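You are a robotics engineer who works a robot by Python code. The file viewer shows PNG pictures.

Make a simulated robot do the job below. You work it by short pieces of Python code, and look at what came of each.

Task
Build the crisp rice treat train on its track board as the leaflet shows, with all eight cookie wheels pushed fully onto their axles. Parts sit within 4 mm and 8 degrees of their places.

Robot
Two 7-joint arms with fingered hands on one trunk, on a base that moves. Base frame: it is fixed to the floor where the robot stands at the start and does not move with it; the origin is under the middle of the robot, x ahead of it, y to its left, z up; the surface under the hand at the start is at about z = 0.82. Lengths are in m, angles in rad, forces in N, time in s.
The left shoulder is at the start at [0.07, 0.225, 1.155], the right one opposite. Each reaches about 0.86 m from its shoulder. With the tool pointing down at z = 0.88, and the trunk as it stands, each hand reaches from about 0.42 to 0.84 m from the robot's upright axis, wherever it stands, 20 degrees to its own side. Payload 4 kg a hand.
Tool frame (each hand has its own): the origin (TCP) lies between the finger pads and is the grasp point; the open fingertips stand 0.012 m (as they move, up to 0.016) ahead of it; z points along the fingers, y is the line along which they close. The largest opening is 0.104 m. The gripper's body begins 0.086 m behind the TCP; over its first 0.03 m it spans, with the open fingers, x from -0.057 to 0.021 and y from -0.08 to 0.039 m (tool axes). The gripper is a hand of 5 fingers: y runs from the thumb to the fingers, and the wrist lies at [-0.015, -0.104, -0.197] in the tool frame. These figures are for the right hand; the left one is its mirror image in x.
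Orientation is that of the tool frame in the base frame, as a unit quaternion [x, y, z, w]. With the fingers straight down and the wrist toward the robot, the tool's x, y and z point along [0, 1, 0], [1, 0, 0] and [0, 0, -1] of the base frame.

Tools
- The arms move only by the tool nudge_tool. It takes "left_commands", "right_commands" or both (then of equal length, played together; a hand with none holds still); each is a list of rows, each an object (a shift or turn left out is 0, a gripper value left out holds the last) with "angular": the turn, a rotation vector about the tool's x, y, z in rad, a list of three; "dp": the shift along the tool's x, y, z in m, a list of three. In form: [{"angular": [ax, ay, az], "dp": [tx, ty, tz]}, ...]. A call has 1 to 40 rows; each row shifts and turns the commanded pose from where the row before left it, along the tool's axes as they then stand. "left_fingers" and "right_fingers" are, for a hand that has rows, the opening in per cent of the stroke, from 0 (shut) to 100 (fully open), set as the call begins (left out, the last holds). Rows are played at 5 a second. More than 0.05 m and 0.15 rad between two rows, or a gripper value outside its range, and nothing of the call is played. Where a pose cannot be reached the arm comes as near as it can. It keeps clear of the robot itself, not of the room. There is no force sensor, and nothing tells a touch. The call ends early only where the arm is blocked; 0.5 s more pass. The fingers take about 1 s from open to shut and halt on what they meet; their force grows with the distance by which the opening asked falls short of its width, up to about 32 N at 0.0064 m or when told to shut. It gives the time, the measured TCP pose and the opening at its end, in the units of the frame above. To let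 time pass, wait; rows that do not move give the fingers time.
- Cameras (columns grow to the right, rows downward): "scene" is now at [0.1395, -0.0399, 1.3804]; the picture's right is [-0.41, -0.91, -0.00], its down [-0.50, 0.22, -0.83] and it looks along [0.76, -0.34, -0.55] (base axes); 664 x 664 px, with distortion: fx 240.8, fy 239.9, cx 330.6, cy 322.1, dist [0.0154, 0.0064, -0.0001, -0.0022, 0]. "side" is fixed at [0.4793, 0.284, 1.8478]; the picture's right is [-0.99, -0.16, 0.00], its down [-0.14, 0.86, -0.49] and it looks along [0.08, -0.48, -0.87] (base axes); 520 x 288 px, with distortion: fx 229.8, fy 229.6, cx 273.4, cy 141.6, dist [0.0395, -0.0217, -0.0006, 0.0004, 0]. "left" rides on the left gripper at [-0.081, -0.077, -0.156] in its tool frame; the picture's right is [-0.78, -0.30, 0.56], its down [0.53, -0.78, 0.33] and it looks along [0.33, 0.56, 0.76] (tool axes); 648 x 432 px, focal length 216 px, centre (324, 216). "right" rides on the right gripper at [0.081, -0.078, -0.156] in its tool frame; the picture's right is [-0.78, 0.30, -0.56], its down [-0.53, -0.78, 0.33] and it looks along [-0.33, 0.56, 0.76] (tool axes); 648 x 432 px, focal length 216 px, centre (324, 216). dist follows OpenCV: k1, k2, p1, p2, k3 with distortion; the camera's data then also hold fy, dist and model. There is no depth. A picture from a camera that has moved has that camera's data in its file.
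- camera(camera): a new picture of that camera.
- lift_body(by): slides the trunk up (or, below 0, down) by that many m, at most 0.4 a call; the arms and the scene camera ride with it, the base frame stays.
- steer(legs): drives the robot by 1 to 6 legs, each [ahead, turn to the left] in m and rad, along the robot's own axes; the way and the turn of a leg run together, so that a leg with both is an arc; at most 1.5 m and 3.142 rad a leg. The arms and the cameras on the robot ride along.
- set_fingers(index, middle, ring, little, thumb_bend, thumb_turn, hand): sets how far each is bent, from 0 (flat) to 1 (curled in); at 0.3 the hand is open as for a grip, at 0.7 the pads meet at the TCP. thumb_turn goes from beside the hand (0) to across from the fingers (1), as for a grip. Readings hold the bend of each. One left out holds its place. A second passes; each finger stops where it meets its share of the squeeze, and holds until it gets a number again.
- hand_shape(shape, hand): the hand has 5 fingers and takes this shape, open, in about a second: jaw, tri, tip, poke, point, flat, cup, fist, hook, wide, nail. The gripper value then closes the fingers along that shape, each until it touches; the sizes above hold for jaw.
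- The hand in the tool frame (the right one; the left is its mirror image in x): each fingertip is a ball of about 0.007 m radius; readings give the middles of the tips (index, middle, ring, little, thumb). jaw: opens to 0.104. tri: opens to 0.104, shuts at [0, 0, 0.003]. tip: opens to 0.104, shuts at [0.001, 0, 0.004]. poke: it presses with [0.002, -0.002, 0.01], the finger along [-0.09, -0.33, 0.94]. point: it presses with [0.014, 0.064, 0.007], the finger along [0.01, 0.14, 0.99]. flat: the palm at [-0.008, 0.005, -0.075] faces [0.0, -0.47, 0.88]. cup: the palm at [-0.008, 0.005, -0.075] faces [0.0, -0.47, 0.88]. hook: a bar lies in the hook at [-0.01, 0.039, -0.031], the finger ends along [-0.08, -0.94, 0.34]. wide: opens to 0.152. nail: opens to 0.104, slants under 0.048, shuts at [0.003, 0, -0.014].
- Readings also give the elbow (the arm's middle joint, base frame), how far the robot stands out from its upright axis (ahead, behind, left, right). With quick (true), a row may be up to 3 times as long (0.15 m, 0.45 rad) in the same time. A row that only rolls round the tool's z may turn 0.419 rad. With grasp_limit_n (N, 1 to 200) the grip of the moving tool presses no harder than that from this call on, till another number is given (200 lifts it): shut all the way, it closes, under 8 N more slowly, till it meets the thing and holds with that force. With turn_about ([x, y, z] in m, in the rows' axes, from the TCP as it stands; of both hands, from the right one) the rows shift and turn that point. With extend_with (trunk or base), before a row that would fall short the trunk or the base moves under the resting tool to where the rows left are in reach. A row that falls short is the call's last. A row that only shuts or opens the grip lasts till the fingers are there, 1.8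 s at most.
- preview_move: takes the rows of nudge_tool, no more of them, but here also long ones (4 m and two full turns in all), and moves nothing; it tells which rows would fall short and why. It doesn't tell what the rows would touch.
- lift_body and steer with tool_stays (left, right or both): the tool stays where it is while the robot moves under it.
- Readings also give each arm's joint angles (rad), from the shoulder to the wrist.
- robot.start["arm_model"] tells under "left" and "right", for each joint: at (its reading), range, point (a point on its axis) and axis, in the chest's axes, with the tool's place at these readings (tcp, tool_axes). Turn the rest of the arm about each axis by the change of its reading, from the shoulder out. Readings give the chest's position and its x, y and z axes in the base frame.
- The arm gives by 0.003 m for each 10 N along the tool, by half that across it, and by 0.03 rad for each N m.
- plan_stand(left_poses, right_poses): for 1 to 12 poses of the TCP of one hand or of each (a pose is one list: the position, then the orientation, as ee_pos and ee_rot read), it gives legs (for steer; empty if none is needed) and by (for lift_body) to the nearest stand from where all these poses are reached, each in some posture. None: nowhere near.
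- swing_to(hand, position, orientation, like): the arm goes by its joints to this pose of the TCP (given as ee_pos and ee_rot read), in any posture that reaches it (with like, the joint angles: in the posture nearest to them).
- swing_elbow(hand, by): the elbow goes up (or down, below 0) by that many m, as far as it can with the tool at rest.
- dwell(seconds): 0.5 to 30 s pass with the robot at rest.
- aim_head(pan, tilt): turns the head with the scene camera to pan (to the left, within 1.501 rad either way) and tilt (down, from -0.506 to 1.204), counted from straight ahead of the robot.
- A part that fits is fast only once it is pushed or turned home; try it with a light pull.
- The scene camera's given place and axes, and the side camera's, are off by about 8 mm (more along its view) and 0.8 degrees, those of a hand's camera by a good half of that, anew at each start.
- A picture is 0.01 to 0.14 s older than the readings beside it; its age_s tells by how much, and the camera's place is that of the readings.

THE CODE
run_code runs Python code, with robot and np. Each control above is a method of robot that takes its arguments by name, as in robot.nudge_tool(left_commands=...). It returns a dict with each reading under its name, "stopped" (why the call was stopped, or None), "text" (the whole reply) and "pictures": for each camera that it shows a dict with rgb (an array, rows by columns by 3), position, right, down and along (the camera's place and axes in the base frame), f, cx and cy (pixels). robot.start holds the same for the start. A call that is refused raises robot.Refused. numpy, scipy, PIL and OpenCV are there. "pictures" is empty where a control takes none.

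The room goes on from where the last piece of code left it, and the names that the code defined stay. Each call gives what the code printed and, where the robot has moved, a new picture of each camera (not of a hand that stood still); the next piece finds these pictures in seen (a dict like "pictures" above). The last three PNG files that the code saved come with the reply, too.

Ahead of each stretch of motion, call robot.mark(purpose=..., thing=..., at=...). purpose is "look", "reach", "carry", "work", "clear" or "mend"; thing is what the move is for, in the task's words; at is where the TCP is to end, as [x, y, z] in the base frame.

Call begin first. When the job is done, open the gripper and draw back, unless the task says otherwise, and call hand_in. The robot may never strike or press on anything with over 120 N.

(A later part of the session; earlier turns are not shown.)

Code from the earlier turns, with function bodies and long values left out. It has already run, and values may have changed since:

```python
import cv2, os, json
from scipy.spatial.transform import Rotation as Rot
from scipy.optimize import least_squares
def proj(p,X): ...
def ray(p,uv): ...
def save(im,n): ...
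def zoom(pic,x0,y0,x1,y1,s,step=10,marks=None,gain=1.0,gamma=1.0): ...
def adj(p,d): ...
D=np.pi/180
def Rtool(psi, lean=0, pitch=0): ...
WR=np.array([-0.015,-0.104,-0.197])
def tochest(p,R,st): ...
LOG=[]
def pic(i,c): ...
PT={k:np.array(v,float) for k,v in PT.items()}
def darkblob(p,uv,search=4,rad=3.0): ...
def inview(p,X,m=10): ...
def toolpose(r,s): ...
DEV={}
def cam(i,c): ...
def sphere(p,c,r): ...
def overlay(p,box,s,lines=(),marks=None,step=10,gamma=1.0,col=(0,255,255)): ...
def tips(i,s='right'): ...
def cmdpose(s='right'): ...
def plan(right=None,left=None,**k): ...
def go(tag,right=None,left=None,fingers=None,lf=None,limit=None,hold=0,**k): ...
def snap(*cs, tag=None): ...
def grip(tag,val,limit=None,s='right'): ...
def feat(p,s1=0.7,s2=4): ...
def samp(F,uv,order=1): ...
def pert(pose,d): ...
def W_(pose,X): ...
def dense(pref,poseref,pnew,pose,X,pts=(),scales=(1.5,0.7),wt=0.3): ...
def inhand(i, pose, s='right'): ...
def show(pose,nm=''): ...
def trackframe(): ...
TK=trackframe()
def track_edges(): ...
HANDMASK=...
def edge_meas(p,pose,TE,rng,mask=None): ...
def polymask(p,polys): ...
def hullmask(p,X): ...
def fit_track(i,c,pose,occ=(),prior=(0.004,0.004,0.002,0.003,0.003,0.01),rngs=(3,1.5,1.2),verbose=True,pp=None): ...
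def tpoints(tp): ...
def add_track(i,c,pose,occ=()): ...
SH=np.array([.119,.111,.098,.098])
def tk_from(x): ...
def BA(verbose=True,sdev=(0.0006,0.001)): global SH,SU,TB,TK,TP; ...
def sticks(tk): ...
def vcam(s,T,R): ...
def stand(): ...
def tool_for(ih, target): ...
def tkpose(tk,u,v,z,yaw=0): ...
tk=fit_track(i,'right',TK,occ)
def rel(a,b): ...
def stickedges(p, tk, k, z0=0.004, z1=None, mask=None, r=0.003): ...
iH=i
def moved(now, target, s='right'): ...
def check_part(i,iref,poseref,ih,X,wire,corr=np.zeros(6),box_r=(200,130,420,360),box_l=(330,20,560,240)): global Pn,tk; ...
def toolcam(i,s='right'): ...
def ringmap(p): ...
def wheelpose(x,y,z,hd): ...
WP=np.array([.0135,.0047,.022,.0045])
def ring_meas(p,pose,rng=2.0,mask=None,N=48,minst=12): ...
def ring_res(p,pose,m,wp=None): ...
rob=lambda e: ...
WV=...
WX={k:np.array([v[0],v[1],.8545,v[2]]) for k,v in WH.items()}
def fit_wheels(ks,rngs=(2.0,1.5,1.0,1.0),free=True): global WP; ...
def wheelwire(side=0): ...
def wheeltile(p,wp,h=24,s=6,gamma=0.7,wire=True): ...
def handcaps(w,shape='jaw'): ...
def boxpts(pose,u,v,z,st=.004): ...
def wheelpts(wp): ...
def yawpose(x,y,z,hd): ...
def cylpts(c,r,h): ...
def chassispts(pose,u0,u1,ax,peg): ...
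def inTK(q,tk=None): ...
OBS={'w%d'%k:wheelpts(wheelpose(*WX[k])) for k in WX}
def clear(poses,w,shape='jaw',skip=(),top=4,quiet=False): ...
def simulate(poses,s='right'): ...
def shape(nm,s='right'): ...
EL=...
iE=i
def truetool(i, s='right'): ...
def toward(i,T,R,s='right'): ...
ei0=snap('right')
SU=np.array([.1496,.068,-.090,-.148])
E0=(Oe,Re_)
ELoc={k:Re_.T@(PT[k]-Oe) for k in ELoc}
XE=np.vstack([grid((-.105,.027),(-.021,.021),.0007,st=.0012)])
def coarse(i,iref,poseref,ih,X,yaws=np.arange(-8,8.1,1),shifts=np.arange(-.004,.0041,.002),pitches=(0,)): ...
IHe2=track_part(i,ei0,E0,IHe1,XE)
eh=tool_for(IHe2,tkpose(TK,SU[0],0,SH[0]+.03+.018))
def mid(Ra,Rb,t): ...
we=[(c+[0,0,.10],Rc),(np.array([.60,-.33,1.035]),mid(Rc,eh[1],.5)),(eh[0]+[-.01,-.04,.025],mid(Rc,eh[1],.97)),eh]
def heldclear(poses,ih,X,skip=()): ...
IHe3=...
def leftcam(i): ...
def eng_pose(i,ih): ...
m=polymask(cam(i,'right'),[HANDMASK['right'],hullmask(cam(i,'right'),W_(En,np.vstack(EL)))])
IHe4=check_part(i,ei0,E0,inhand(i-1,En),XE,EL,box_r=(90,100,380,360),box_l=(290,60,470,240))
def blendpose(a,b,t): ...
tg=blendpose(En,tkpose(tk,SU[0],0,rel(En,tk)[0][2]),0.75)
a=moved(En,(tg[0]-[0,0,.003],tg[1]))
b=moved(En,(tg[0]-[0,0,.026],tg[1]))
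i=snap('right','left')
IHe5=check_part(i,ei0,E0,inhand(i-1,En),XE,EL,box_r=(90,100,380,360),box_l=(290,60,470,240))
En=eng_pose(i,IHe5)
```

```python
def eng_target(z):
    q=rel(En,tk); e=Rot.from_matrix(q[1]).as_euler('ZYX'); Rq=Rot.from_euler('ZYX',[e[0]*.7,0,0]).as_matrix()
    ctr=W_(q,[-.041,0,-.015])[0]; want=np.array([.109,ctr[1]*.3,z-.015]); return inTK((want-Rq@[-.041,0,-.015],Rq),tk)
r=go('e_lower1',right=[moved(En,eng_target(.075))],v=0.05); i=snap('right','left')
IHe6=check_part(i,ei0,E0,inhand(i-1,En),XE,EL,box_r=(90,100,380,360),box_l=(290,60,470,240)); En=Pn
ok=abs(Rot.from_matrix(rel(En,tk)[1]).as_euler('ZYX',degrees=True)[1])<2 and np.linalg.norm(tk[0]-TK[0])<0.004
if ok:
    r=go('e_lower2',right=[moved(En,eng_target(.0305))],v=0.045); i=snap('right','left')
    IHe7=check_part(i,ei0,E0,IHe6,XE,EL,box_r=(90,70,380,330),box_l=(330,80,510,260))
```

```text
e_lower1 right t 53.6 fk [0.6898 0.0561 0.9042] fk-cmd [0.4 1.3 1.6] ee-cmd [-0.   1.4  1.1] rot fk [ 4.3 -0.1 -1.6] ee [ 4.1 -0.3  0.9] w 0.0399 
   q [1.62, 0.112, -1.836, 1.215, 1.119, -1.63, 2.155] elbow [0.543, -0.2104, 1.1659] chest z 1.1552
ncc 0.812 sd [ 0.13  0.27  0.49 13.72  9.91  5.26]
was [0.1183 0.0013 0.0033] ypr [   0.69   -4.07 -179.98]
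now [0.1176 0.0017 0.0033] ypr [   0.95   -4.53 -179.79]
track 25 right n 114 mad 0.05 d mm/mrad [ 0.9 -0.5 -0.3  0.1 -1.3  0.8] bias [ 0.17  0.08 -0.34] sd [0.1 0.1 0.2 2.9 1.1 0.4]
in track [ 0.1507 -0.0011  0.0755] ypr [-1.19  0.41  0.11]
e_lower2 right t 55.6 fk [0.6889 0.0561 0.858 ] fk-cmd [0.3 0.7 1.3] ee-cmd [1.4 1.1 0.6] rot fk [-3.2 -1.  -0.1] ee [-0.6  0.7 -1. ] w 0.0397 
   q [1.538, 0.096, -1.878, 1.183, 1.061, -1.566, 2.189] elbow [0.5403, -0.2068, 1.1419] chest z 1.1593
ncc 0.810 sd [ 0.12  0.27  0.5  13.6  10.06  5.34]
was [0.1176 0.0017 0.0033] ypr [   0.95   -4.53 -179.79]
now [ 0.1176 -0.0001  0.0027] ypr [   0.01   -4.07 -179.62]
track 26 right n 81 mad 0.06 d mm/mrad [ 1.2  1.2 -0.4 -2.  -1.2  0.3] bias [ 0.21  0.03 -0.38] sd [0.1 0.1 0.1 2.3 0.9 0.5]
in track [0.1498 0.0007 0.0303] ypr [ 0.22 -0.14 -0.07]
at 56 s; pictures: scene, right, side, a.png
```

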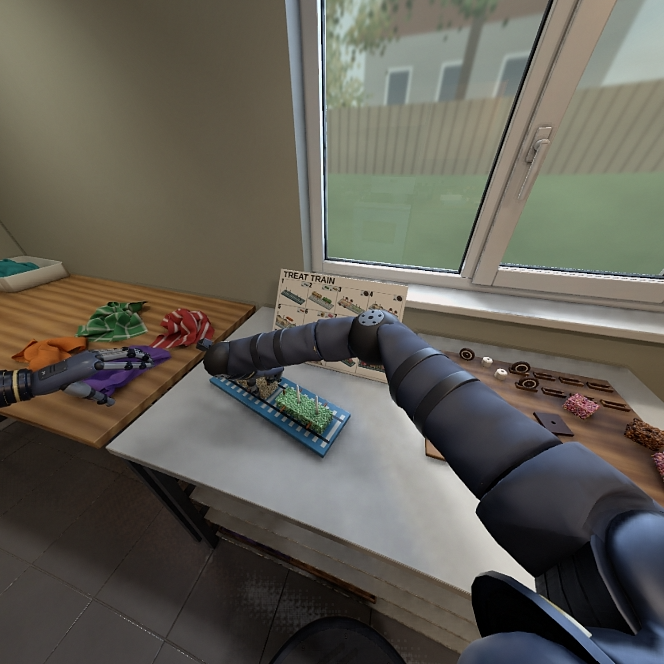

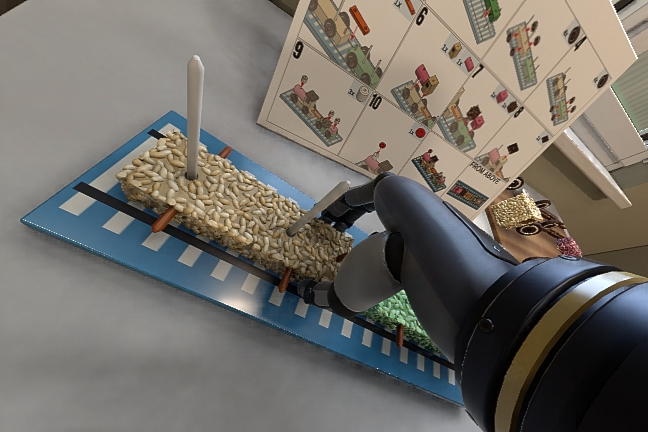

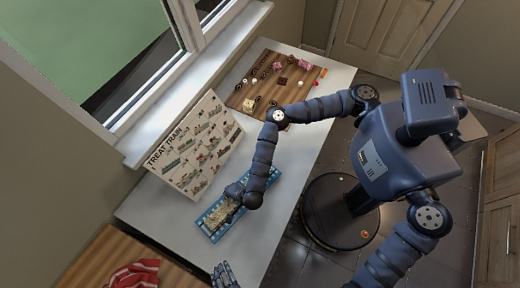

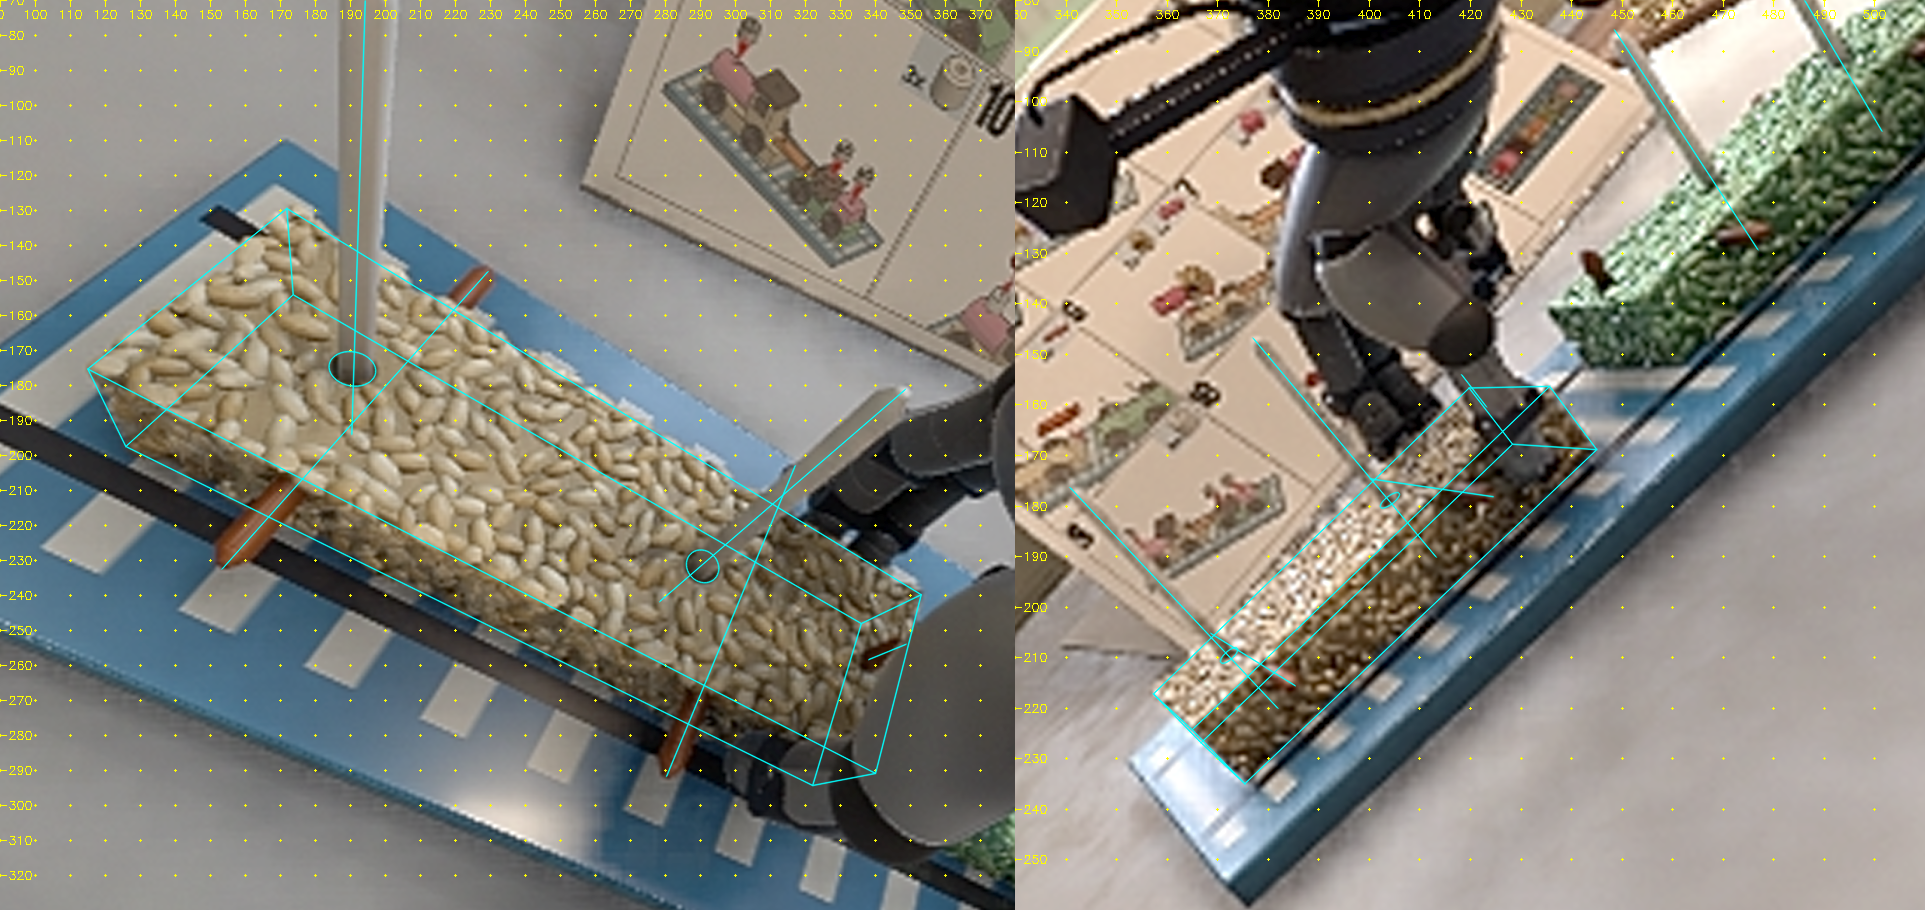

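```python
robot.mark(purpose='clear',thing='tan engine chassis',at=[0.69,0.056,0.98])
r=grip('e_open',62); i=snap('right')
IHe8=check_part(i,ei0,E0,IHe7,XE,EL,box_r=(90,70,380,330)); ETK=rel(Pn,tk); iEp=i
OBS['engine']=chassispts(inTK(ETK),-.14,.03,(-.005,-.095),-.13)
def handcaps(w,shape='jaw'):
    yt=w/2+0.006; C=[]
    F={'jaw':[.006,-.011,-.028,-.043],'tri':[.008,-.009,-.027,-.041],'tip':[.002,-.011,-.027,-.041],'nail':[.003,-.011,-.027,-.041]}[shape]
    for j,x in enumerate(F):
        z=[.004,.004,0,-.013][j]; xb=[.010,-.009,-.028,-.046][j]
        if (shape=='tri' and j>1) or (shape in('tip','nail') and j>0):
            dz=-.008*(j==3); C+=[([xb,.028,-.075],[x,.018,-.034+dz],.009),([x,.018,-.034+dz],[x,-.004,-.040+dz],.008),([x,-.004,-.040+dz],[x,-.007,-.06+dz],.008)]; continue
        pip=[(x+xb)/2,.031+.42*yt,-.035+z/2]; C+=[([xb,.030,-.075],pip,.0095),(pip,[x,yt+.005,z-.013],.0085),([x,yt+.005,z-.013],[x,yt,z+.001],.0075)]
    C+=[([0,-.030,-.085],[0,-.03-.15*yt,-.058],.019),([0,-.03-.2*yt,-.055],[0,-yt-.006,-.022],.010),([0,-yt-.006,-.022],[0,-yt,.004],.0085)]
    for x in(.008,-.018,-.044): C+=[([x,.026,-.079],[x,-.04,-.115],.014),([x*.5-.008,-.04,-.115],[-.015,-.07,-.152],.025)]
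    C+=[([-.015,-.07,-.152],[-.015,-.104,-.197],.045),([.085,-.084,-.165],[.09,-.095,-.18],.022)]
    return np.array([c[0] for c in C],float),np.array([c[1] for c in C],float),np.array([c[2] for c in C])
TIPC=np.array([0.001,0,0.004])   # pinch centre in the tool frame
def wgrasp(k,lean=0,pitch=0,flip=False):
    x,y,z,hd=WX[k]; ps=(hd+60)%180-60+(180 if flip else 0)
    # pitch about the wheel's axle first, then lean about the pinch line
    R=Rtool(ps,0,pitch)@Rot.from_rotvec([0,-lean*D,0]).as_matrix(); return np.array([x,y,z])-R@TIPC,R
def wplace(u,side,lean=0,pitch=0,out=0.0,dz=0,tk=None):
    tk=tk or TK; ps=np.degrees(np.arctan2(tk[1][1,0],tk[1][0,0])); R=Rtool(ps,0,pitch)@Rot.from_rotvec([0,-lean*D,0]).as_matrix()
    return W_(tk,[u,side*(.0295+out),.0248+dz])[0]-R@TIPC,R
gone=[]
for k in [1,2,4,3,5,8,7,6]:
    for lean,pitch in [(0,0),(0,15),(35,0),(35,15)]:
        T,R=wgrasp(k,lean,pitch); print('w',k,lean,pitch,'d %.3f'%np.linalg.norm(tochest(T+R@WR,R,stand())[0]-[.07,-.225,0]),end=' '); clear([(T+[0,0,z],R) for z in(0,.02)],.056,'tip',skip=gone+['w%d'%k],top=3)
    gone.append('w%d'%k)
AXU=[.145,.055,-.065,-.149]
for u in AXU:
    for side,lean in [(-1,0),(-1,-10),(1,30),(1,35),(1,40)]:
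        T,R=wplace(u,side,lean,out=.002); print('axle',u,side,lean,'d %.3f'%np.linalg.norm(tochest(T+R@WR,R,stand())[0]-[.07,-.225,0]),end=' '); clear([(T,R)],.05,'tip',top=3)
```

```text
e_open right t 57.1 fk [0.6887 0.0558 0.8581] fk-cmd [0.2 0.4 1.4] ee-cmd [-0.3 -0.7  0.8] rot fk [-1.9 -2.7 -0.1] ee [-3.2 -3.  -0.3] w 0.0643 
   q [1.538, 0.098, -1.878, 1.187, 1.059, -1.566, 2.192] elbow [0.5426, -0.2066, 1.1387] chest z 1.1593
   tips [[0.0083, 0.0393, 0.004], [-0.0079, 0.0384, 0.0041], [-0.0249, -0.0073, -0.0565], [-0.037, -0.0094, -0.0621], [0.0004, -0.0396, 0.0032]] [0.45, 0.45, 0.95, 0.97, 0.46, 0.99]
ncc 0.798 sd [ 0.13  0.28  0.51 13.64 10.07  5.33]
was [ 0.1176 -0.0001  0.0027] ypr [   0.01   -4.07 -179.62]
now [0.1179 0.0002 0.003 ] ypr [   0.04   -4.28 -179.49]
track 27 right n 79 mad 0.06 d mm/mrad [ 1.3  0.6 -0.3 -2.  -2.2  0.6] bias [ 0.2   0.02 -0.37] sd [0.1 0.1 0.1 2.3 1.  0.5]
in track [0.1497 0.001  0.0301] ypr [0.17 0.01 0.03]
w 1 0 0 d 0.258 clear mm [('w2', 16.1, 1), ('w4', 25.9, 1), ('w3', 41.0, 1)]
w 1 0 15 d 0.241 clear mm [('w2', 17.6, 2), ('w4', 31.6, 2), ('w3', 47.8, 2)]
w 1 35 0 d 0.237 clear mm [('w2', 3.4, 1), ('w4', 29.3, 1), ('w3', 36.6, 0)]
w 1 35 15 d 0.227 clear mm [('w2', 11.2, 1), ('w4', 31.2, 2), ('w3', 45.5, 1)]
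w 2 0 0 d 0.426 clear mm [('w4', 22.5, 14), ('w3', 27.3, 10), ('cab', 92.8, 10)]
w 2 0 15 d 0.463 clear mm [('w4', 14.7, 13), ('w3', 20.6, 10), ('cab', 89.8, 10)]
w 2 35 0 d 0.348 clear mm [('w4', 24.1, 14), ('w3', 28.6, 14), ('w5', 119.4, 14)]
w 2 35 15 d 0.390 clear mm [('w4', 24.2, 14), ('w3', 29.2, 14), ('m3', 110.9, 21)]
w 4 0 0 d 0.338 clear mm [('w5', 33.7, 1), ('w3', 34.2, 2), ('cab', 51.1, 0)]
w 4 0 15 d 0.311 clear mm [('w3', 33.8, 2), ('w5', 39.8, 1), ('cab', 60.9, 0)]
w 4 35 0 d 0.319 clear mm [('w3', 24.7, 4), ('w5', 37.8, 1), ('cab', 41.0, 0)]
w 4 35 15 d 0.299 clear mm [('w3', 24.4, 0), ('w5', 40.1, 2), ('cab', 49.1, 0)]
w 3 0 0 d 0.425 clear mm [('cab', 30.5, 9), ('w5', 52.0, 10), ('leaflet', 144.8, 0)]
w 3 0 15 d 0.438 clear mm [('cab', 36.6, 9), ('w5', 49.8, 10), ('roof', 131.4, 21)]
w 3 35 0 d 0.322 clear mm [('cab', 62.8, 2), ('w5', 81.7, 14), ('leaflet', 146.5, 1)]
w 3 35 15 d 0.340 clear mm [('cab', 63.2, 2), ('w5', 81.8, 14), ('m3', 148.8, 21)]
w 5 0 0 d 0.509 clear mm [('cab', -5.2, 0), ('w6', 90.1, 9), ('m2', 96.0, 10)]
w 5 0 15 d 0.516 clear mm [('cab', 6.0, 1), ('m2', 87.2, 10), ('w6', 91.8, 9)]
w 5 35 0 d 0.403 clear mm [('cab', -7.5, 1), ('m2', 104.0, 14), ('roof', 118.5, 14)]
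w 5 35 15 d 0.413 clear mm [('cab', -4.6, 0), ('m2', 104.3, 14), ('roof', 112.6, 13)]
w 8 0 0 d 0.666 clear mm [('m2', 13.9, 1), ('w7', 24.4, 9), ('pink', 38.2, 13)]
w 8 0 15 d 0.697 clear mm [('m2', 17.6, 2), ('w7', 24.6, 9), ('pink', 33.2, 13)]
w 8 35 0 d 0.573 clear mm [('m2', 16.5, 2), ('pink', 28.0, 13), ('w7', 53.2, 14)]
w 8 35 15 d 0.605 clear mm [('pink', 16.5, 12), ('m2', 17.0, 2), ('roof', 50.2, 12)]
w 7 0 0 d 0.724 clear mm [('m2', 25.4, 1), ('m1', 30.9, 1), ('w6', 80.6, 0)]
w 7 0 15 d 0.752 clear mm [('m2', 28.6, 2), ('m1', 36.8, 2), ('w6', 87.6, 1)]
w 7 35 0 d 0.627 clear mm [('m2', 14.9, 1), ('m1', 32.1, 1), ('pink', 56.8, 22)]
w 7 35 15 d 0.656 clear mm [('m2', 24.3, 1), ('pink', 36.0, 22), ('m1', 36.5, 2)]
w 6 0 0 d 0.643 clear mm [('m1', 6.3, 14), ('m2', 48.2, 13), ('cab', 109.2, 0)]
w 6 0 15 d 0.643 clear mm [('m1', 1.7, 14), ('m2', 39.7, 13), ('cab', 109.6, 0)]
w 6 35 0 d 0.535 clear mm [('m1', 7.6, 14), ('m2', 44.6, 13), ('cab', 60.9, 15)]
w 6 35 15 d 0.537 clear mm [('m1', 8.1, 14), ('m2', 37.7, 13), ('cab', 65.4, 15)]
axle 0.145 -1 0 d 0.625 clear mm [('engine', -0.9, 2), ('s0', 8.7, 15), ('s1', 31.3, 12)]
axle 0.145 -1 -10 d 0.639 clear mm [('engine', -0.9, 2), ('s0', 24.8, 15), ('s1', 38.5, 12)]
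axle 0.145 1 30 d 0.592 clear mm [('engine', -3.6, 14), ('s0', 9.3, 10), ('s1', 43.6, 14)]
axle 0.145 1 35 d 0.592 clear mm [('engine', -3.6, 14), ('s0', 14.8, 10), ('s1', 43.6, 14)]
axle 0.145 1 40 d 0.593 clear mm [('engine', -3.5, 14), ('s0', 19.9, 9), ('s1', 43.6, 14)]
axle 0.055 -1 0 d 0.543 clear mm [('engine', -1.2, 2), ('s1', 8.8, 15), ('wagon', 42.4, 13)]
axle 0.055 -1 -10 d 0.559 clear mm [('engine', -1.2, 2), ('s1', 24.0, 15), ('wagon', 43.0, 13)]
axle 0.055 1 30 d 0.504 clear mm [('engine', -3.1, 14), ('s1', 7.2, 9), ('wagon', 43.4, 14)]
axle 0.055 1 35 d 0.505 clear mm [('engine', -3.1, 14), ('s1', 12.5, 9), ('wagon', 43.6, 14)]
axle 0.055 1 40 d 0.506 clear mm [('engine', -3.0, 14), ('s1', 17.9, 9), ('wagon', 43.8, 14)]
axle -0.065 -1 0 d 0.439 clear mm [('wagon', -2.2, 2), ('s2', 12.2, 12), ('engine', 31.1, 1)]
axle -0.065 -1 -10 d 0.459 clear mm [('wagon', -2.2, 2), ('s2', 22.4, 14), ('engine', 31.6, 1)]
axle -0.065 1 30 d 0.390 clear mm [('wagon', -2.9, 14), ('s2', 18.7, 11), ('engine', 32.8, 1)]
axle -0.065 1 35 d 0.390 clear mm [('wagon', -2.8, 14), ('s2', 20.5, 14), ('engine', 33.0, 1)]
axle -0.065 1 40 d 0.392 clear mm [('wagon', -2.8, 14), ('s2', 20.5, 14), ('engine', 33.2, 1)]
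axle -0.149 -1 0 d 0.372 clear mm [('wagon', -1.4, 2), ('s3', 16.0, 15), ('s2', 18.5, 0)]
axle -0.149 -1 -10 d 0.395 clear mm [('wagon', -1.4, 2), ('s2', 24.3, 0), ('s3', 28.9, 15)]
axle -0.149 1 30 d 0.312 clear mm [('wagon', -3.8, 14), ('s3', 9.9, 10), ('s2', 32.1, 9)]
axle -0.149 1 35 d 0.313 clear mm [('wagon', -3.8, 14), ('s3', 15.4, 10), ('s2', 32.3, 2)]
axle -0.149 1 40 d 0.315 clear mm [('wagon', -3.7, 14), ('s3', 21.0, 10), ('s2', 32.2, 2)]
at 57 s; pictures: scene, right, side, a.png
```

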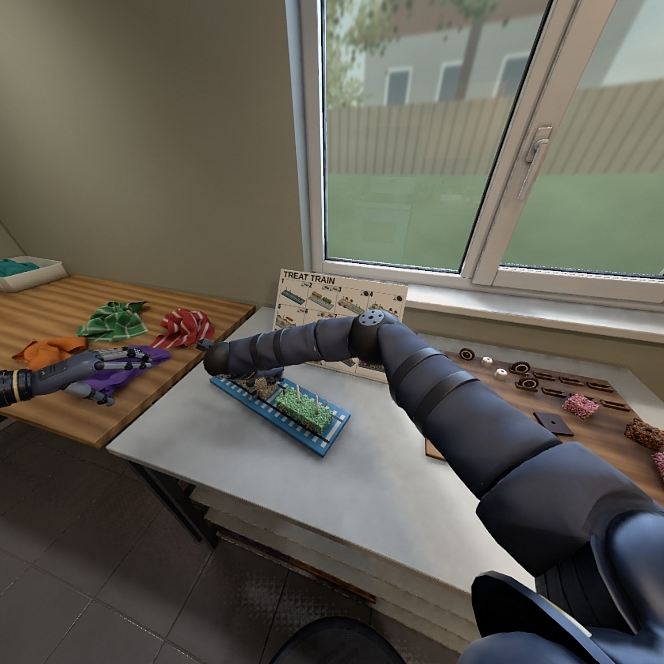

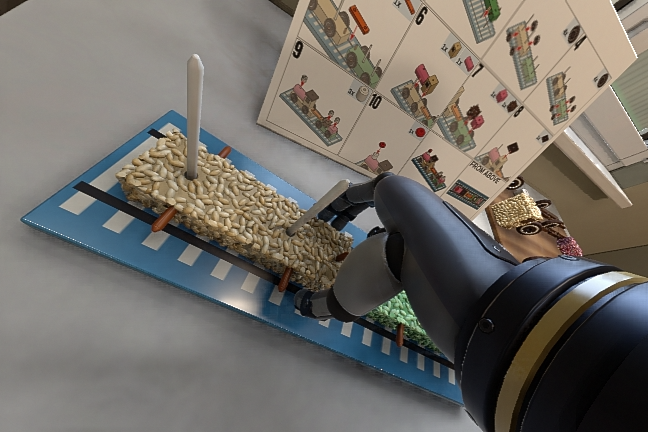

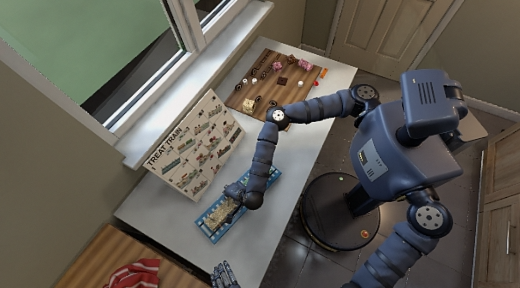

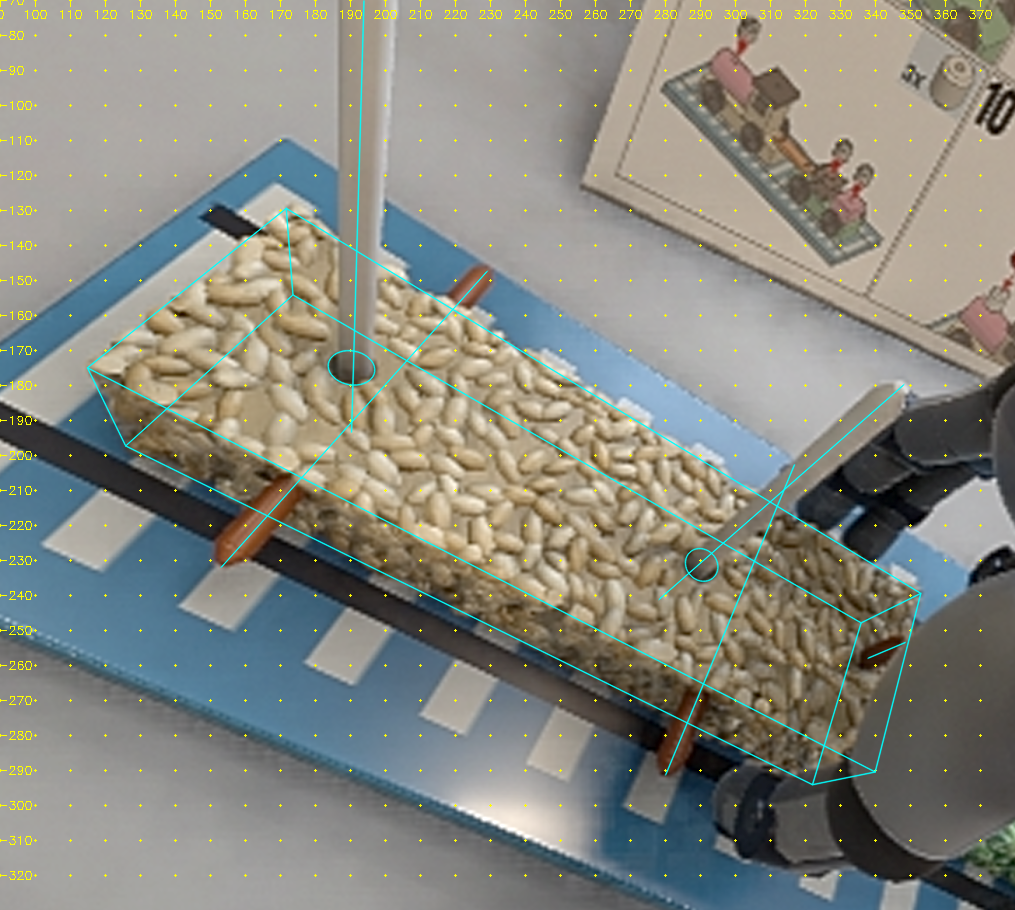

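```python
def reach(tag,T,R,hover=0.05,zt=0.975,via=None,fingers=None,sh='tip',w=0.06,dry=False,first=None,**k):
    c,Rc=cmdpose(); wp=list(first or [(np.r_[c[:2],max(zt,c[2])],Rc)]); a=wp[-1]
    top_=np.r_[T[:2],max(T[2]+hover+0.025,0.93)]
    wp+=(via or [(np.r_[(a[0][:2]+T[:2])/2+[-.02,0],zt-.005],mid(a[1],R,.5))])+[(top_,R),(T+[0,0,hover],R)]
    pl=plan(wp,blend=0.025,**k)['right']; print(len(pl),'rows'); m=clear(pl[1:],w,sh); simulate(pl)
    if dry or m<0.002: print('not played'); return None
    return go(tag,right=wp,blend=0.025,fingers=fingers,**k)
Tg,Rg_=wgrasp(4)
robot.mark(purpose='reach',thing='cookie wheel (engine, rear, far side)',at=[float(x) for x in Tg])
r=reach('w4_hover',Tg,Rg_,hover=0.05,sh='tri',w=0.064)
if r and not r['stopped']:
    shape('tip'); i=snap('right'); p=cam(i,'right')
    save(overlay(p,(220,170,400,350),7,[W_(wheelpose(*WX[4]),l) for l in wheelwire(np.sign((p['position']-WX[4][:3])@wheelpose(*WX[4])[1][:,1]))]+[sphere(p,c,.007) for c in tips(i)[[0,4]]],gamma=0.8),'a.png')
```

```text
19 rows
clear mm [('engine', 24.1, 5), ('s2', 29.0, 14), ('w4', 32.7, 14), ('s1', 34.3, 12)]
ik err 0.0000 margin 0.14 [ 1.2   2.02 -1.53  2.2   0.94 -0.82  1.06] elbow z 1.21
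w4_hover right t 61.3 fk [ 0.6079 -0.5027  0.9096] fk-cmd [0.5 1.6 2.6] ee-cmd [-0.7  2.2  2.1] rot fk [-0.4  0.8 -1.3] ee [ 1.5  1.3 -2.6] w 0.0643 
   q [1.878, 2.075, -1.929, 2.208, 0.948, -1.114, 0.815] elbow [0.2295, -0.6538, 1.1043] chest z 1.1547
shape tip right t 62.2 fk [ 0.6079 -0.5032  0.9098] fk-cmd [0.8 1.4 2.9] ee-cmd [-0.4  2.5  2.4] rot fk [-0.8 -0.7 -2.9] ee [ 1.3 -1.5 -2.5] w 0.0971 
   q [1.878, 2.075, -1.929, 2.208, 0.946, -1.114, 0.817] elbow [0.2295, -0.6538, 1.1043] chest z 1.1547
   tips [[0.002, 0.058, 0.0022], [-0.0094, -0.0028, -0.0417], [-0.0253, -0.0066, -0.0549], [-0.037, -0.0094, -0.0621], [0.0, -0.0594, 0.0022]] [0.31, 0.9, 0.95, 0.96, 0.33, 0.97]
at 63 s; pictures: scene, right, side, a.png
```

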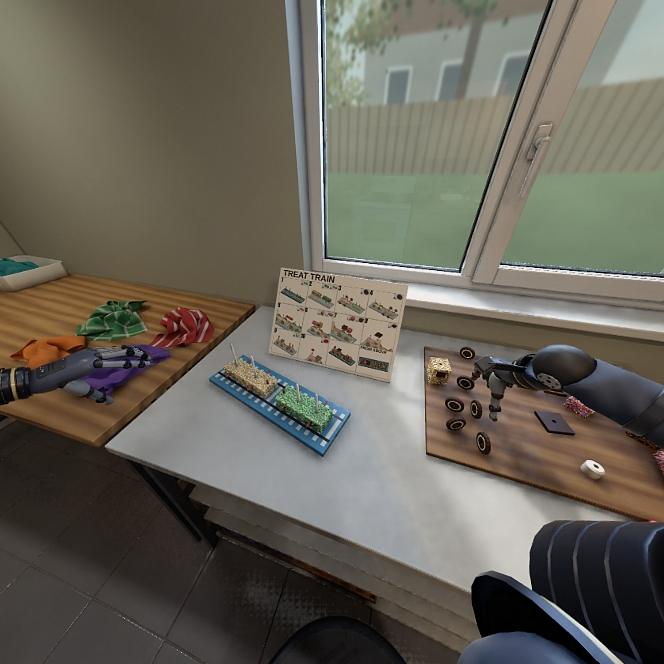

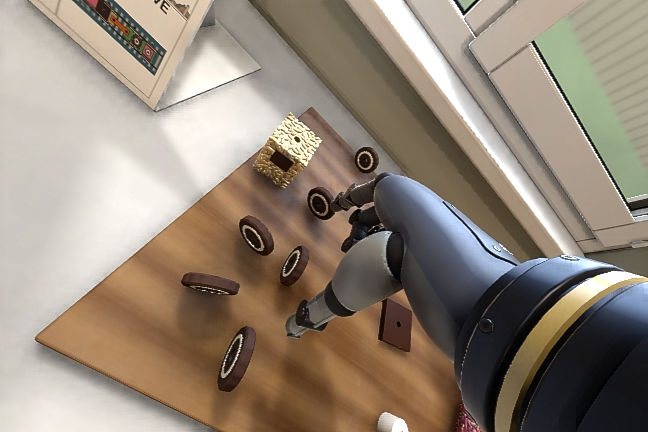

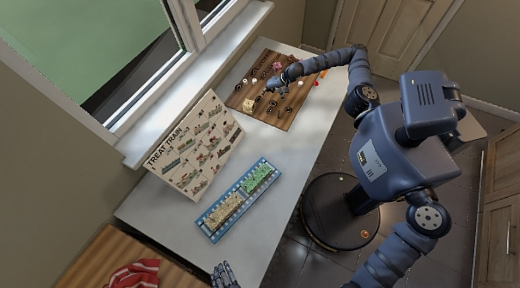

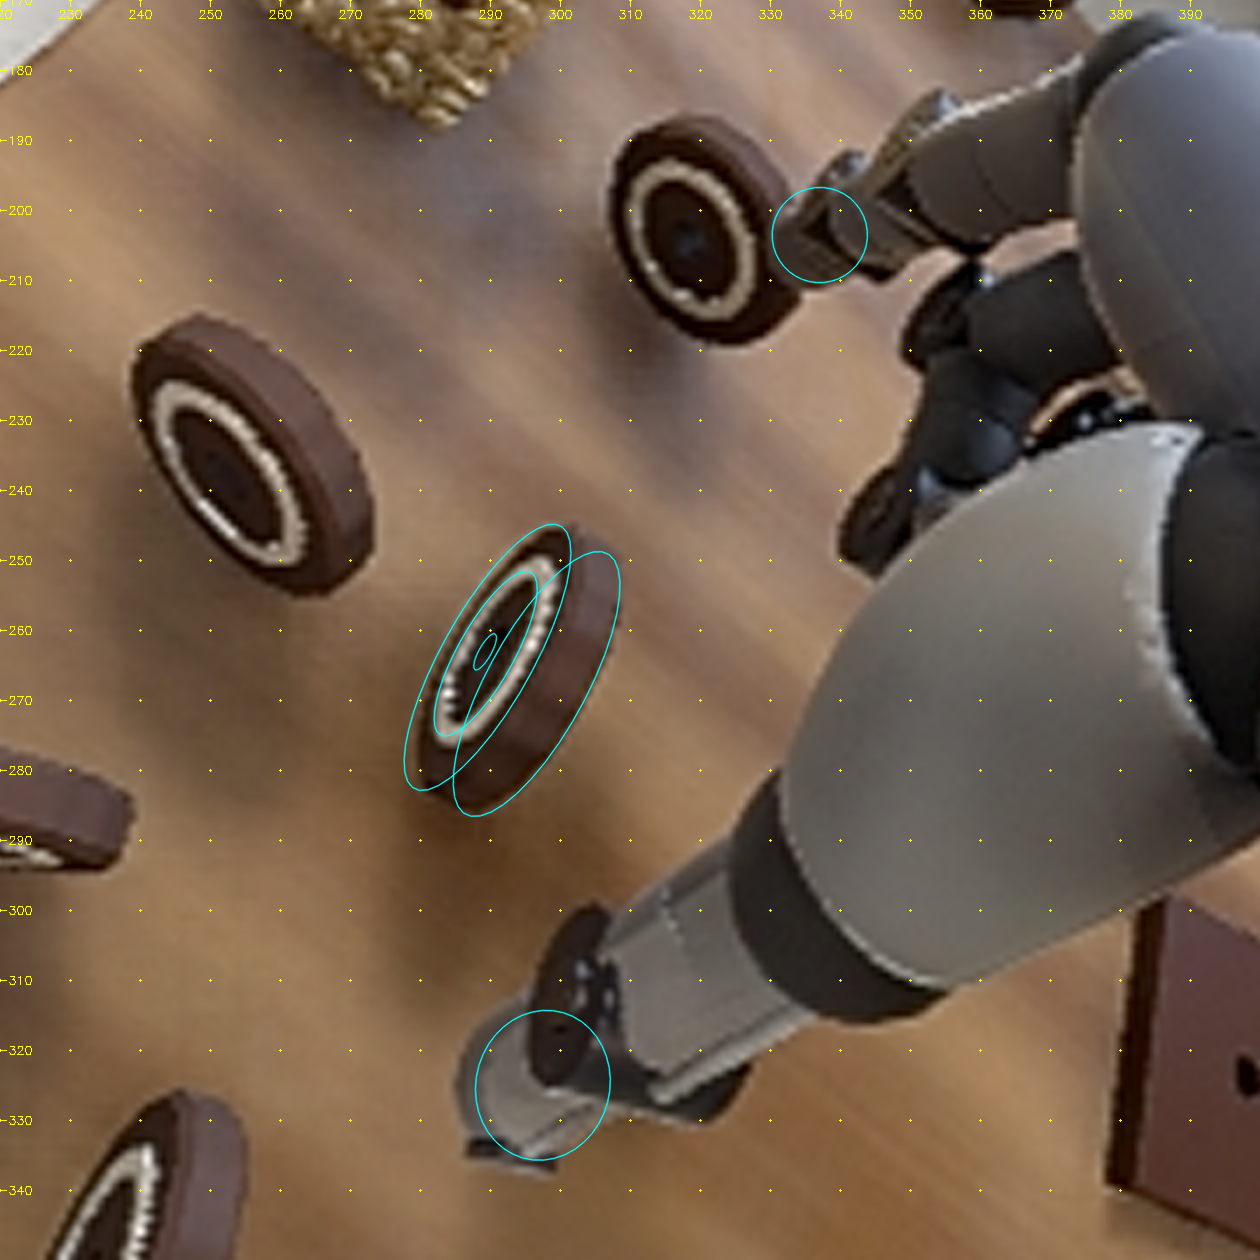

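```python
def ring_meas(p,pose,rng=2.0,mask=None,N=48,minst=12):
    side=np.sign((p['position']-pose[0])@pose[1][:,1]); a=np.arange(N)*2*np.pi/N
    U=np.c_[np.cos(a),0*a,np.sin(a)]; Tn=np.c_[-np.sin(a),0*a,np.cos(a)]; X=U*WP[0]+[0,side*WP[1],0]
    uv=proj(p,W_(pose,X)); t=proj(p,W_(pose,X+1e-3*Tn))-uv; t/=np.linalg.norm(t,axis=1,keepdims=True); n=np.c_[-t[:,1],t[:,0]]
    h,w=p['rgb'].shape[:2]; ok=(uv[:,0]>4)&(uv[:,0]<w-5)&(uv[:,1]>4)&(uv[:,1]<h-5)
    if mask is not None: ii=np.clip(np.round(uv).astype(int),0,[w-1,h-1]); ok&=mask[ii[:,1],ii[:,0]]==0
    F=np.sqrt(cv2.GaussianBlur(p['rgb'][...,1].astype(np.float32),(0,0),0.55))*14
    sc=p['f']/np.linalg.norm(pose[0]-p['position'])
    hw=np.maximum(np.maximum(np.abs(((proj(p,W_(pose,X+.0028*U))-uv)*n).sum(1)),1.4),sc*.0018)
    s=np.arange(-rng,rng+.01,.1); f=lambda o:samp(F,(uv[:,None]+(s[None,:,None]+o[:,None,None])*n[:,None]).reshape(-1,2),3).reshape(N,-1)
    c=(f(0*hw)+f(.3*hw)+f(-.3*hw))/3; l,r_=f(hw),f(-hw); g=c-(l+r_)/2; j=g.argmax(1); k=np.arange(N)
    st=np.minimum(c-l,c-r_)[k,j]; ok&=(st>minst)&(j>0)&(j<len(s)-1); q=uv+s[j][:,None]*n
    o=np.linspace(-1,1,41); pr=samp(F,(q[:,None]+(o[None,:,None]*hw[:,None,None])*n[:,None]).reshape(-1,2),3).reshape(N,-1)
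    lo=np.maximum(pr[:,0],pr[:,-1])[:,None]; hi=np.minimum(pr.max(1)[:,None],lo+70); wt=np.clip((pr-lo)/(hi-lo+1e-6)-.25,0,.5)+1e-9
    q=q+((wt*o).sum(1)/wt.sum(1)*hw)[:,None]*n
    return U[ok],side,q[ok],n[ok]
iW=i
def localize(i,ks,holes=(),sd=(0.001,0.0015),rngs=(2.5,1.2),extra_mask=()):
    DEV.pop((i,'right'),None); p0=cam(i,'right'); d=np.zeros(6); mask=polymask(p0,list(extra_mask)) if len(extra_mask) else None
    for rng in rngs:
        p=adj(p0,d); Ms={k:ring_meas(p,wheelpose(*WX[k]),rng,mask) for k in ks if inview(p,WX[k][:3],3)}
        H={k:darkblob(p,proj(p,PT[k])[0],1,max(1.5,4.2e-3*p['f']/np.linalg.norm(PT[k]-p['position']))) for k in holes}
        f=lambda d:np.concatenate([0.5*rob(ring_res(adj(p0,d),wheelpose(*WX[k]),m)/0.3) for k,m in Ms.items()]+[rob((proj(adj(p0,d),PT[k])[0]-uv)/0.4) for k,uv in H.items()]+[d/np.repeat(sd,3)])
        d=least_squares(f,d,x_scale=0.001).x
    DEV[(i,'right')]=d; p=adj(p0,d); print('localize',np.round(d*1e3,1),{k:(len(m[0]),round(float(np.median(np.abs(ring_res(p,wheelpose(*WX[k]),m)))),2)) for k,m in Ms.items() if len(m[0])})
for k in(1,3,4): WV[k]+=[(iE,'right'),(ei0,'right')]
for k in(7,8): WV[k]+=[(iE,'right'),(ei0,'right')]
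fit_wheels(list(range(1,9)),rngs=(1.5,1.0))
localize(iW,[1,3,4,5,6],['cab','roof'])
for k in(1,3,4,5,6): WV[k]+=[(iW,'right')]
fit_wheels(list(range(1,9)),rngs=(1.0,1.0)); localize(iW,[1,3,4,5,6],['cab','roof'])
a=[wheeltile(cam(*v),wheelpose(*WX[k]),h=30,s=6) for k,v in [(4,(iW,'right')),(3,(iW,'right')),(2,(iW,'right')),(4,(ei0,'right')),(8,(ei0,'right')),(2,(ei0,'right'))]]
save(np.vstack([np.hstack(a[:3]),np.hstack(a[3:])]),'a.png')
tc=toolcam(iW)
for uv in[(345,246),(341,250),(353,216)]:
    rr=ray(tc,uv)[0]; print([tc['position']+rr*(x-tc['position'][0])/rr[0] for x in(-.003,-.01)])
```

```text
1 [ 0.5187 -0.4735  0.852  -6.277 ] [(27, 0.15), (48, 0.07), (27, 0.24), (48, 0.09), (35, 0.27), (48, 0.25), (30, 0.19), (32, 0.06), (44, 0.12), (48, 0.24), (48, 0.15)]
2 [  0.5658  -0.4329   0.852  -86.3935] [(48, 0.12), (32, 0.05), (48, 0.14), (46, 0.08), (48, 0.24), (41, 0.09), (33, 0.08), (48, 0.1)]
3 [   0.6209   -0.4537    0.8522 -122.4182] [(48, 0.14), (44, 0.1), (48, 0.11), (48, 0.21), (48, 0.25), (48, 0.09), (48, 0.12), (48, 0.08), (45, 0.11), (47, 0.1)]
4 [ 0.6064 -0.5024  0.8522 -7.8243] [(44, 0.08), (48, 0.07), (29, 0.24), (26, 0.1), (37, 0.3), (25, 0.18), (36, 0.15), (16, 0.08), (48, 0.09), (48, 0.16)]
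5 [   0.6956   -0.5175    0.8522 -128.6264] [(47, 0.11), (38, 0.09), (45, 0.08), (48, 0.14), (38, 0.26), (45, 0.08), (45, 0.05), (46, 0.13)]
6 [   0.8242   -0.5844    0.852  -132.688 ] [(48, 0.06), (47, 0.07), (48, 0.09), (47, 0.07), (47, 0.15)]
7 [   0.7625   -0.7214    0.8517 -107.5989] [(47, 0.06), (42, 0.09), (48, 0.11), (35, 0.18), (43, 0.1), (48, 0.1), (41, 0.13), (38, 0.13)]
8 [   0.7005   -0.7018    0.8517 -107.526 ] [(48, 0.11), (46, 0.13), (47, 0.15), (48, 0.09), (46, 0.18), (48, 0.06), (48, 0.07), (48, 0.12), (48, 0.17)]
[0.0138 0.0046 0.022  0.0045]
localize [-1.4  0.5 -0.6 -0.5  0.7  1.2] {1: (46, 0.09), 3: (48, 0.09), 4: (48, 0.07), 5: (48, 0.14), 6: (48, 0.12)}
1 [ 0.5187 -0.4735  0.852  -6.2579] [(27, 0.15), (48, 0.07), (27, 0.26), (48, 0.09), (35, 0.3), (48, 0.25), (30, 0.18), (32, 0.07), (44, 0.11), (48, 0.24), (48, 0.14), (45, 0.08)]
2 [  0.5658  -0.4329   0.852  -86.3756] [(48, 0.12), (32, 0.05), (48, 0.14), (46, 0.08), (48, 0.24), (41, 0.09), (33, 0.08), (48, 0.1)]
3 [   0.6209   -0.4536    0.8522 -122.4421] [(48, 0.14), (45, 0.1), (48, 0.11), (48, 0.21), (48, 0.26), (48, 0.09), (48, 0.11), (48, 0.09), (45, 0.1), (47, 0.1), (48, 0.09)]
4 [ 0.6064 -0.5024  0.8521 -7.8429] [(44, 0.08), (48, 0.07), (29, 0.25), (26, 0.1), (37, 0.31), (24, 0.17), (36, 0.15), (16, 0.08), (48, 0.09), (48, 0.15), (48, 0.07)]
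5 [   0.6956   -0.5174    0.8522 -128.6017] [(47, 0.12), (38, 0.1), (45, 0.08), (48, 0.12), (38, 0.29), (45, 0.08), (45, 0.06), (46, 0.12), (48, 0.11)]
6 [   0.8241   -0.5844    0.8521 -132.6731] [(48, 0.06), (47, 0.06), (48, 0.09), (47, 0.07), (47, 0.15), (48, 0.1)]
7 [   0.7625   -0.7214    0.8517 -107.5797] [(47, 0.05), (42, 0.09), (48, 0.12), (35, 0.18), (43, 0.1), (48, 0.1), (41, 0.13), (38, 0.13)]
8 [   0.7005   -0.7018    0.8517 -107.5267] [(48, 0.12), (46, 0.13), (48, 0.16), (48, 0.1), (46, 0.18), (48, 0.06), (48, 0.07), (47, 0.11), (46, 0.17)]
[0.0138 0.0046 0.022  0.0045]
localize [-1.3  0.4 -0.6 -0.5  0.6  1.1] {1: (46, 0.08), 3: (48, 0.08), 4: (48, 0.07), 5: (48, 0.11), 6: (48, 0.1)}
[array([-0.003 ,  0.002 , -0.0262]), array([-0.01  ,  0.0089, -0.0153])]
[array([-0.003 , -0.0006, -0.0221]), array([-0.01  ,  0.0061, -0.0108])]
[array([-0.003 ,  0.0329, -0.0257]), array([-0.01  ,  0.0424, -0.0146])]
at 63 s; pictures: a.png
```

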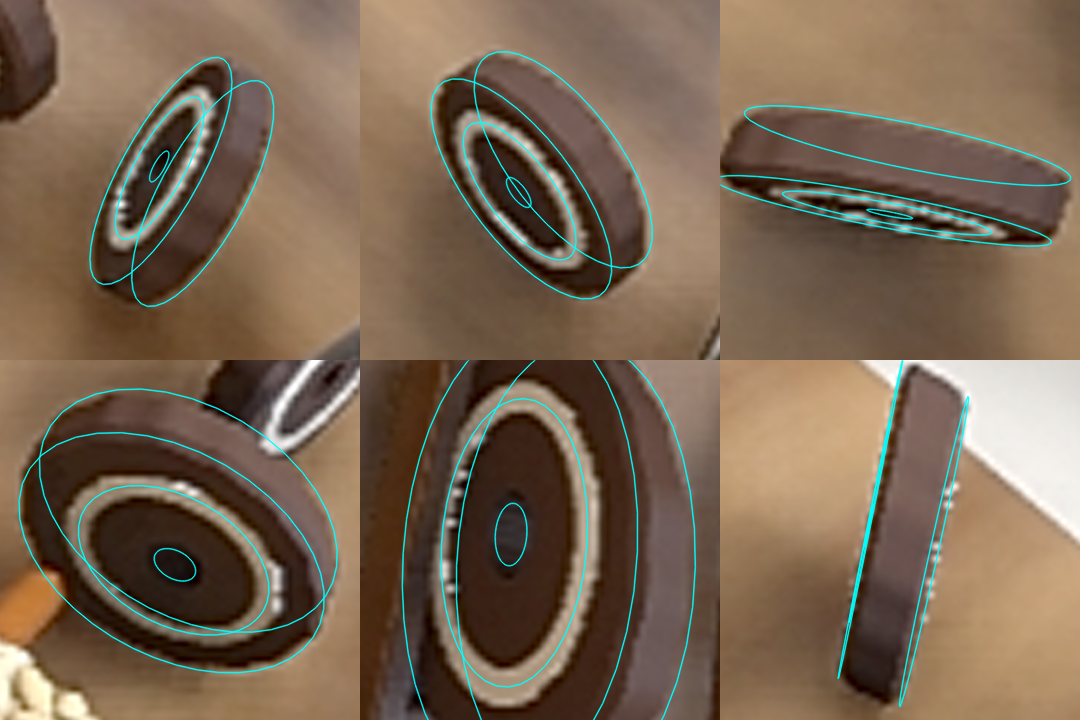

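```python
p=cam(ei0,'right'); wp=wheelpose(*WX[4]); m=ring_meas(p,wp,1.5); u,v=proj(p,wp[0])[0].round()
im=zoom(p,u-30,v-30,u+30,v+30,14,step=0)
for q in m[2]: cv2.circle(im,tuple(np.round((q-[u-30,v-30])*14).astype(int)),2,(255,0,0),-1)
for q in proj(p,W_(wp,m[0]*WP[0]+[0,m[1]*WP[1],0])): cv2.circle(im,tuple(np.round((q-[u-30,v-30])*14).astype(int)),2,(0,255,255),-1)
save(im,'a.png'); print(np.round(ring_res(p,wp,m),2))
```

```text
[-0.11 -0.46 -0.21 -0.25 -0.45 -0.17  0.3   0.2   0.07  0.33  0.2   0.29  0.19 -0.09 -0.23  0.12  0.08  0.11  0.13  0.07 -0.12  0.12 -0.04 -0.04 -0.23 -0.13
 -0.1  -0.13 -0.09 -0.15 -0.19 -0.25 -0.02 -0.16 -0.21 -0.27 -0.38 -0.26 -0.27 -0.19 -0.   -0.1  -0.15 -0.2  -0.1  -0.07 -0.06 -0.07]
at 63 s; pictures: a.png
```

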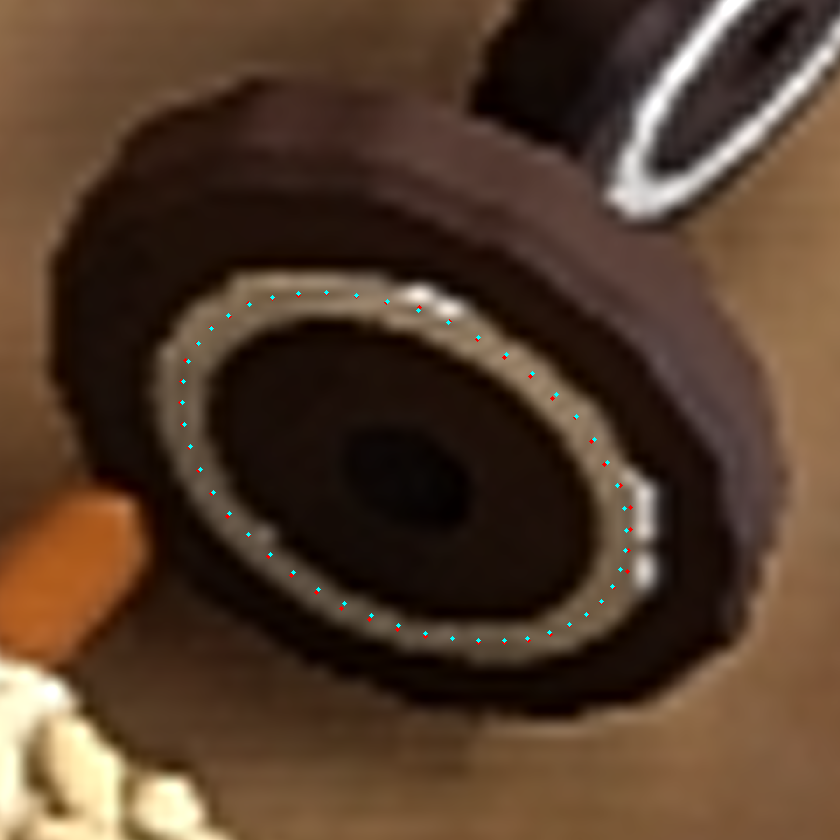

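```python
THUMB=np.array([(283,340),(283,300),(300,283),(326,279),(335,258),(350,238),(385,222),(420,222),(420,340)])
def wheel_in_tool(i,ih,pri=(.002,.002,.002,.15,.1),rngs=(2.5,1.5,1.0),minst=9,mask=None,verbose=True):
    # ring fit of a wheel in the tool frame; ih: guess (local y = axle)
    p=toolcam(i); mask=polymask(p,[THUMB]) if mask is None else mask; d=np.zeros(5); ex=lambda d:np.r_[d[:3],d[3],0,d[4]]
    for rng in rngs:
        m=ring_meas(p,pert(ih,ex(d)),rng,mask,N=64,minst=minst)
        s=least_squares(lambda d:np.r_[0.6*rob(ring_res(p,pert(ih,ex(d)),m)/0.2),d/np.array(pri)],d,x_scale=[.001]*3+[.02]*2); d=s.x
    q=pert(ih,ex(d)); ax=q[1][:,1]*np.sign(q[1][0,1])
    if verbose: print('wheel in tool mm',np.round(q[0]*1e3,1),'axle dir',np.round(ax,3),'n',len(m[0]),'mad %.2f'%np.median(np.abs(ring_res(p,q,m))) if len(m[0]) else '','sd',np.round(np.sqrt(np.diag(np.linalg.inv(s.jac.T@s.jac)))*1e3,1))
    return q
def wheelpic(i,ih,s=6,box=(285,205,375,305),extra=()):
    p=toolcam(i); tp=np.array(LOG[i]['right_fingertips'])[[0,4]]
    return overlay(p,box,s,[W_(ih,l) for l in wheelwire(np.sign((p['position']-ih[0])@ih[1][:,1]))]+[sphere(p,c,.007) for c in tp]+list(extra),gamma=0.65)
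def wdown(i,k,lean=0,pitch=0,op=52,dz=0.0005):
    Tg,Rg_=wgrasp(k,lean,pitch); Tg=Tg+[0,0,dz]
    r=go('w%d_down'%k,right=[toward(i,Tg+[0,0,.028],Rg_),toward(i,Tg,Rg_)],v=0.055,fingers=op,blend=0.004); j=snap('right'); print(np.array(r['right_fingertips'])[[0,1,4]])
    T,R=toolpose(r,'right'); wp=wheelpose(*WX[k]); return j,wheel_in_tool(j,(R.T@(wp[0]-T),R.T@wp[1]),pri=(.002,.002,.001,.004,.006))
j,ihw=wdown(iW,4); save(wheelpic(j,ihw,9),'a.png')
```

```text
w4_down right t 66.4 fk [ 0.6046 -0.5026  0.8546] fk-cmd [-0.9  1.3  0.4] ee-cmd [-0.5 -0.  -0.3] rot fk [ 1.1 -0.2  0.8] ee [0.7 0.3 1. ] w 0.0548 
   q [1.878, 2.07, -2.122, 2.161, 0.803, -0.96, 0.887] elbow [0.2292, -0.6526, 1.1044] chest z 1.1558
[[ 0.0002  0.0341  0.0042]
 [-0.0085 -0.0039 -0.0462]
 [ 0.0005 -0.0353  0.0037]]
wheel in tool mm [2.  1.4 3.1] axle dir [1.    0.004 0.   ] n 64 mad 0.10 sd [0.4 0.3 0.7 3.3 4.4]
at 66 s; pictures: scene, right, side, a.png
```

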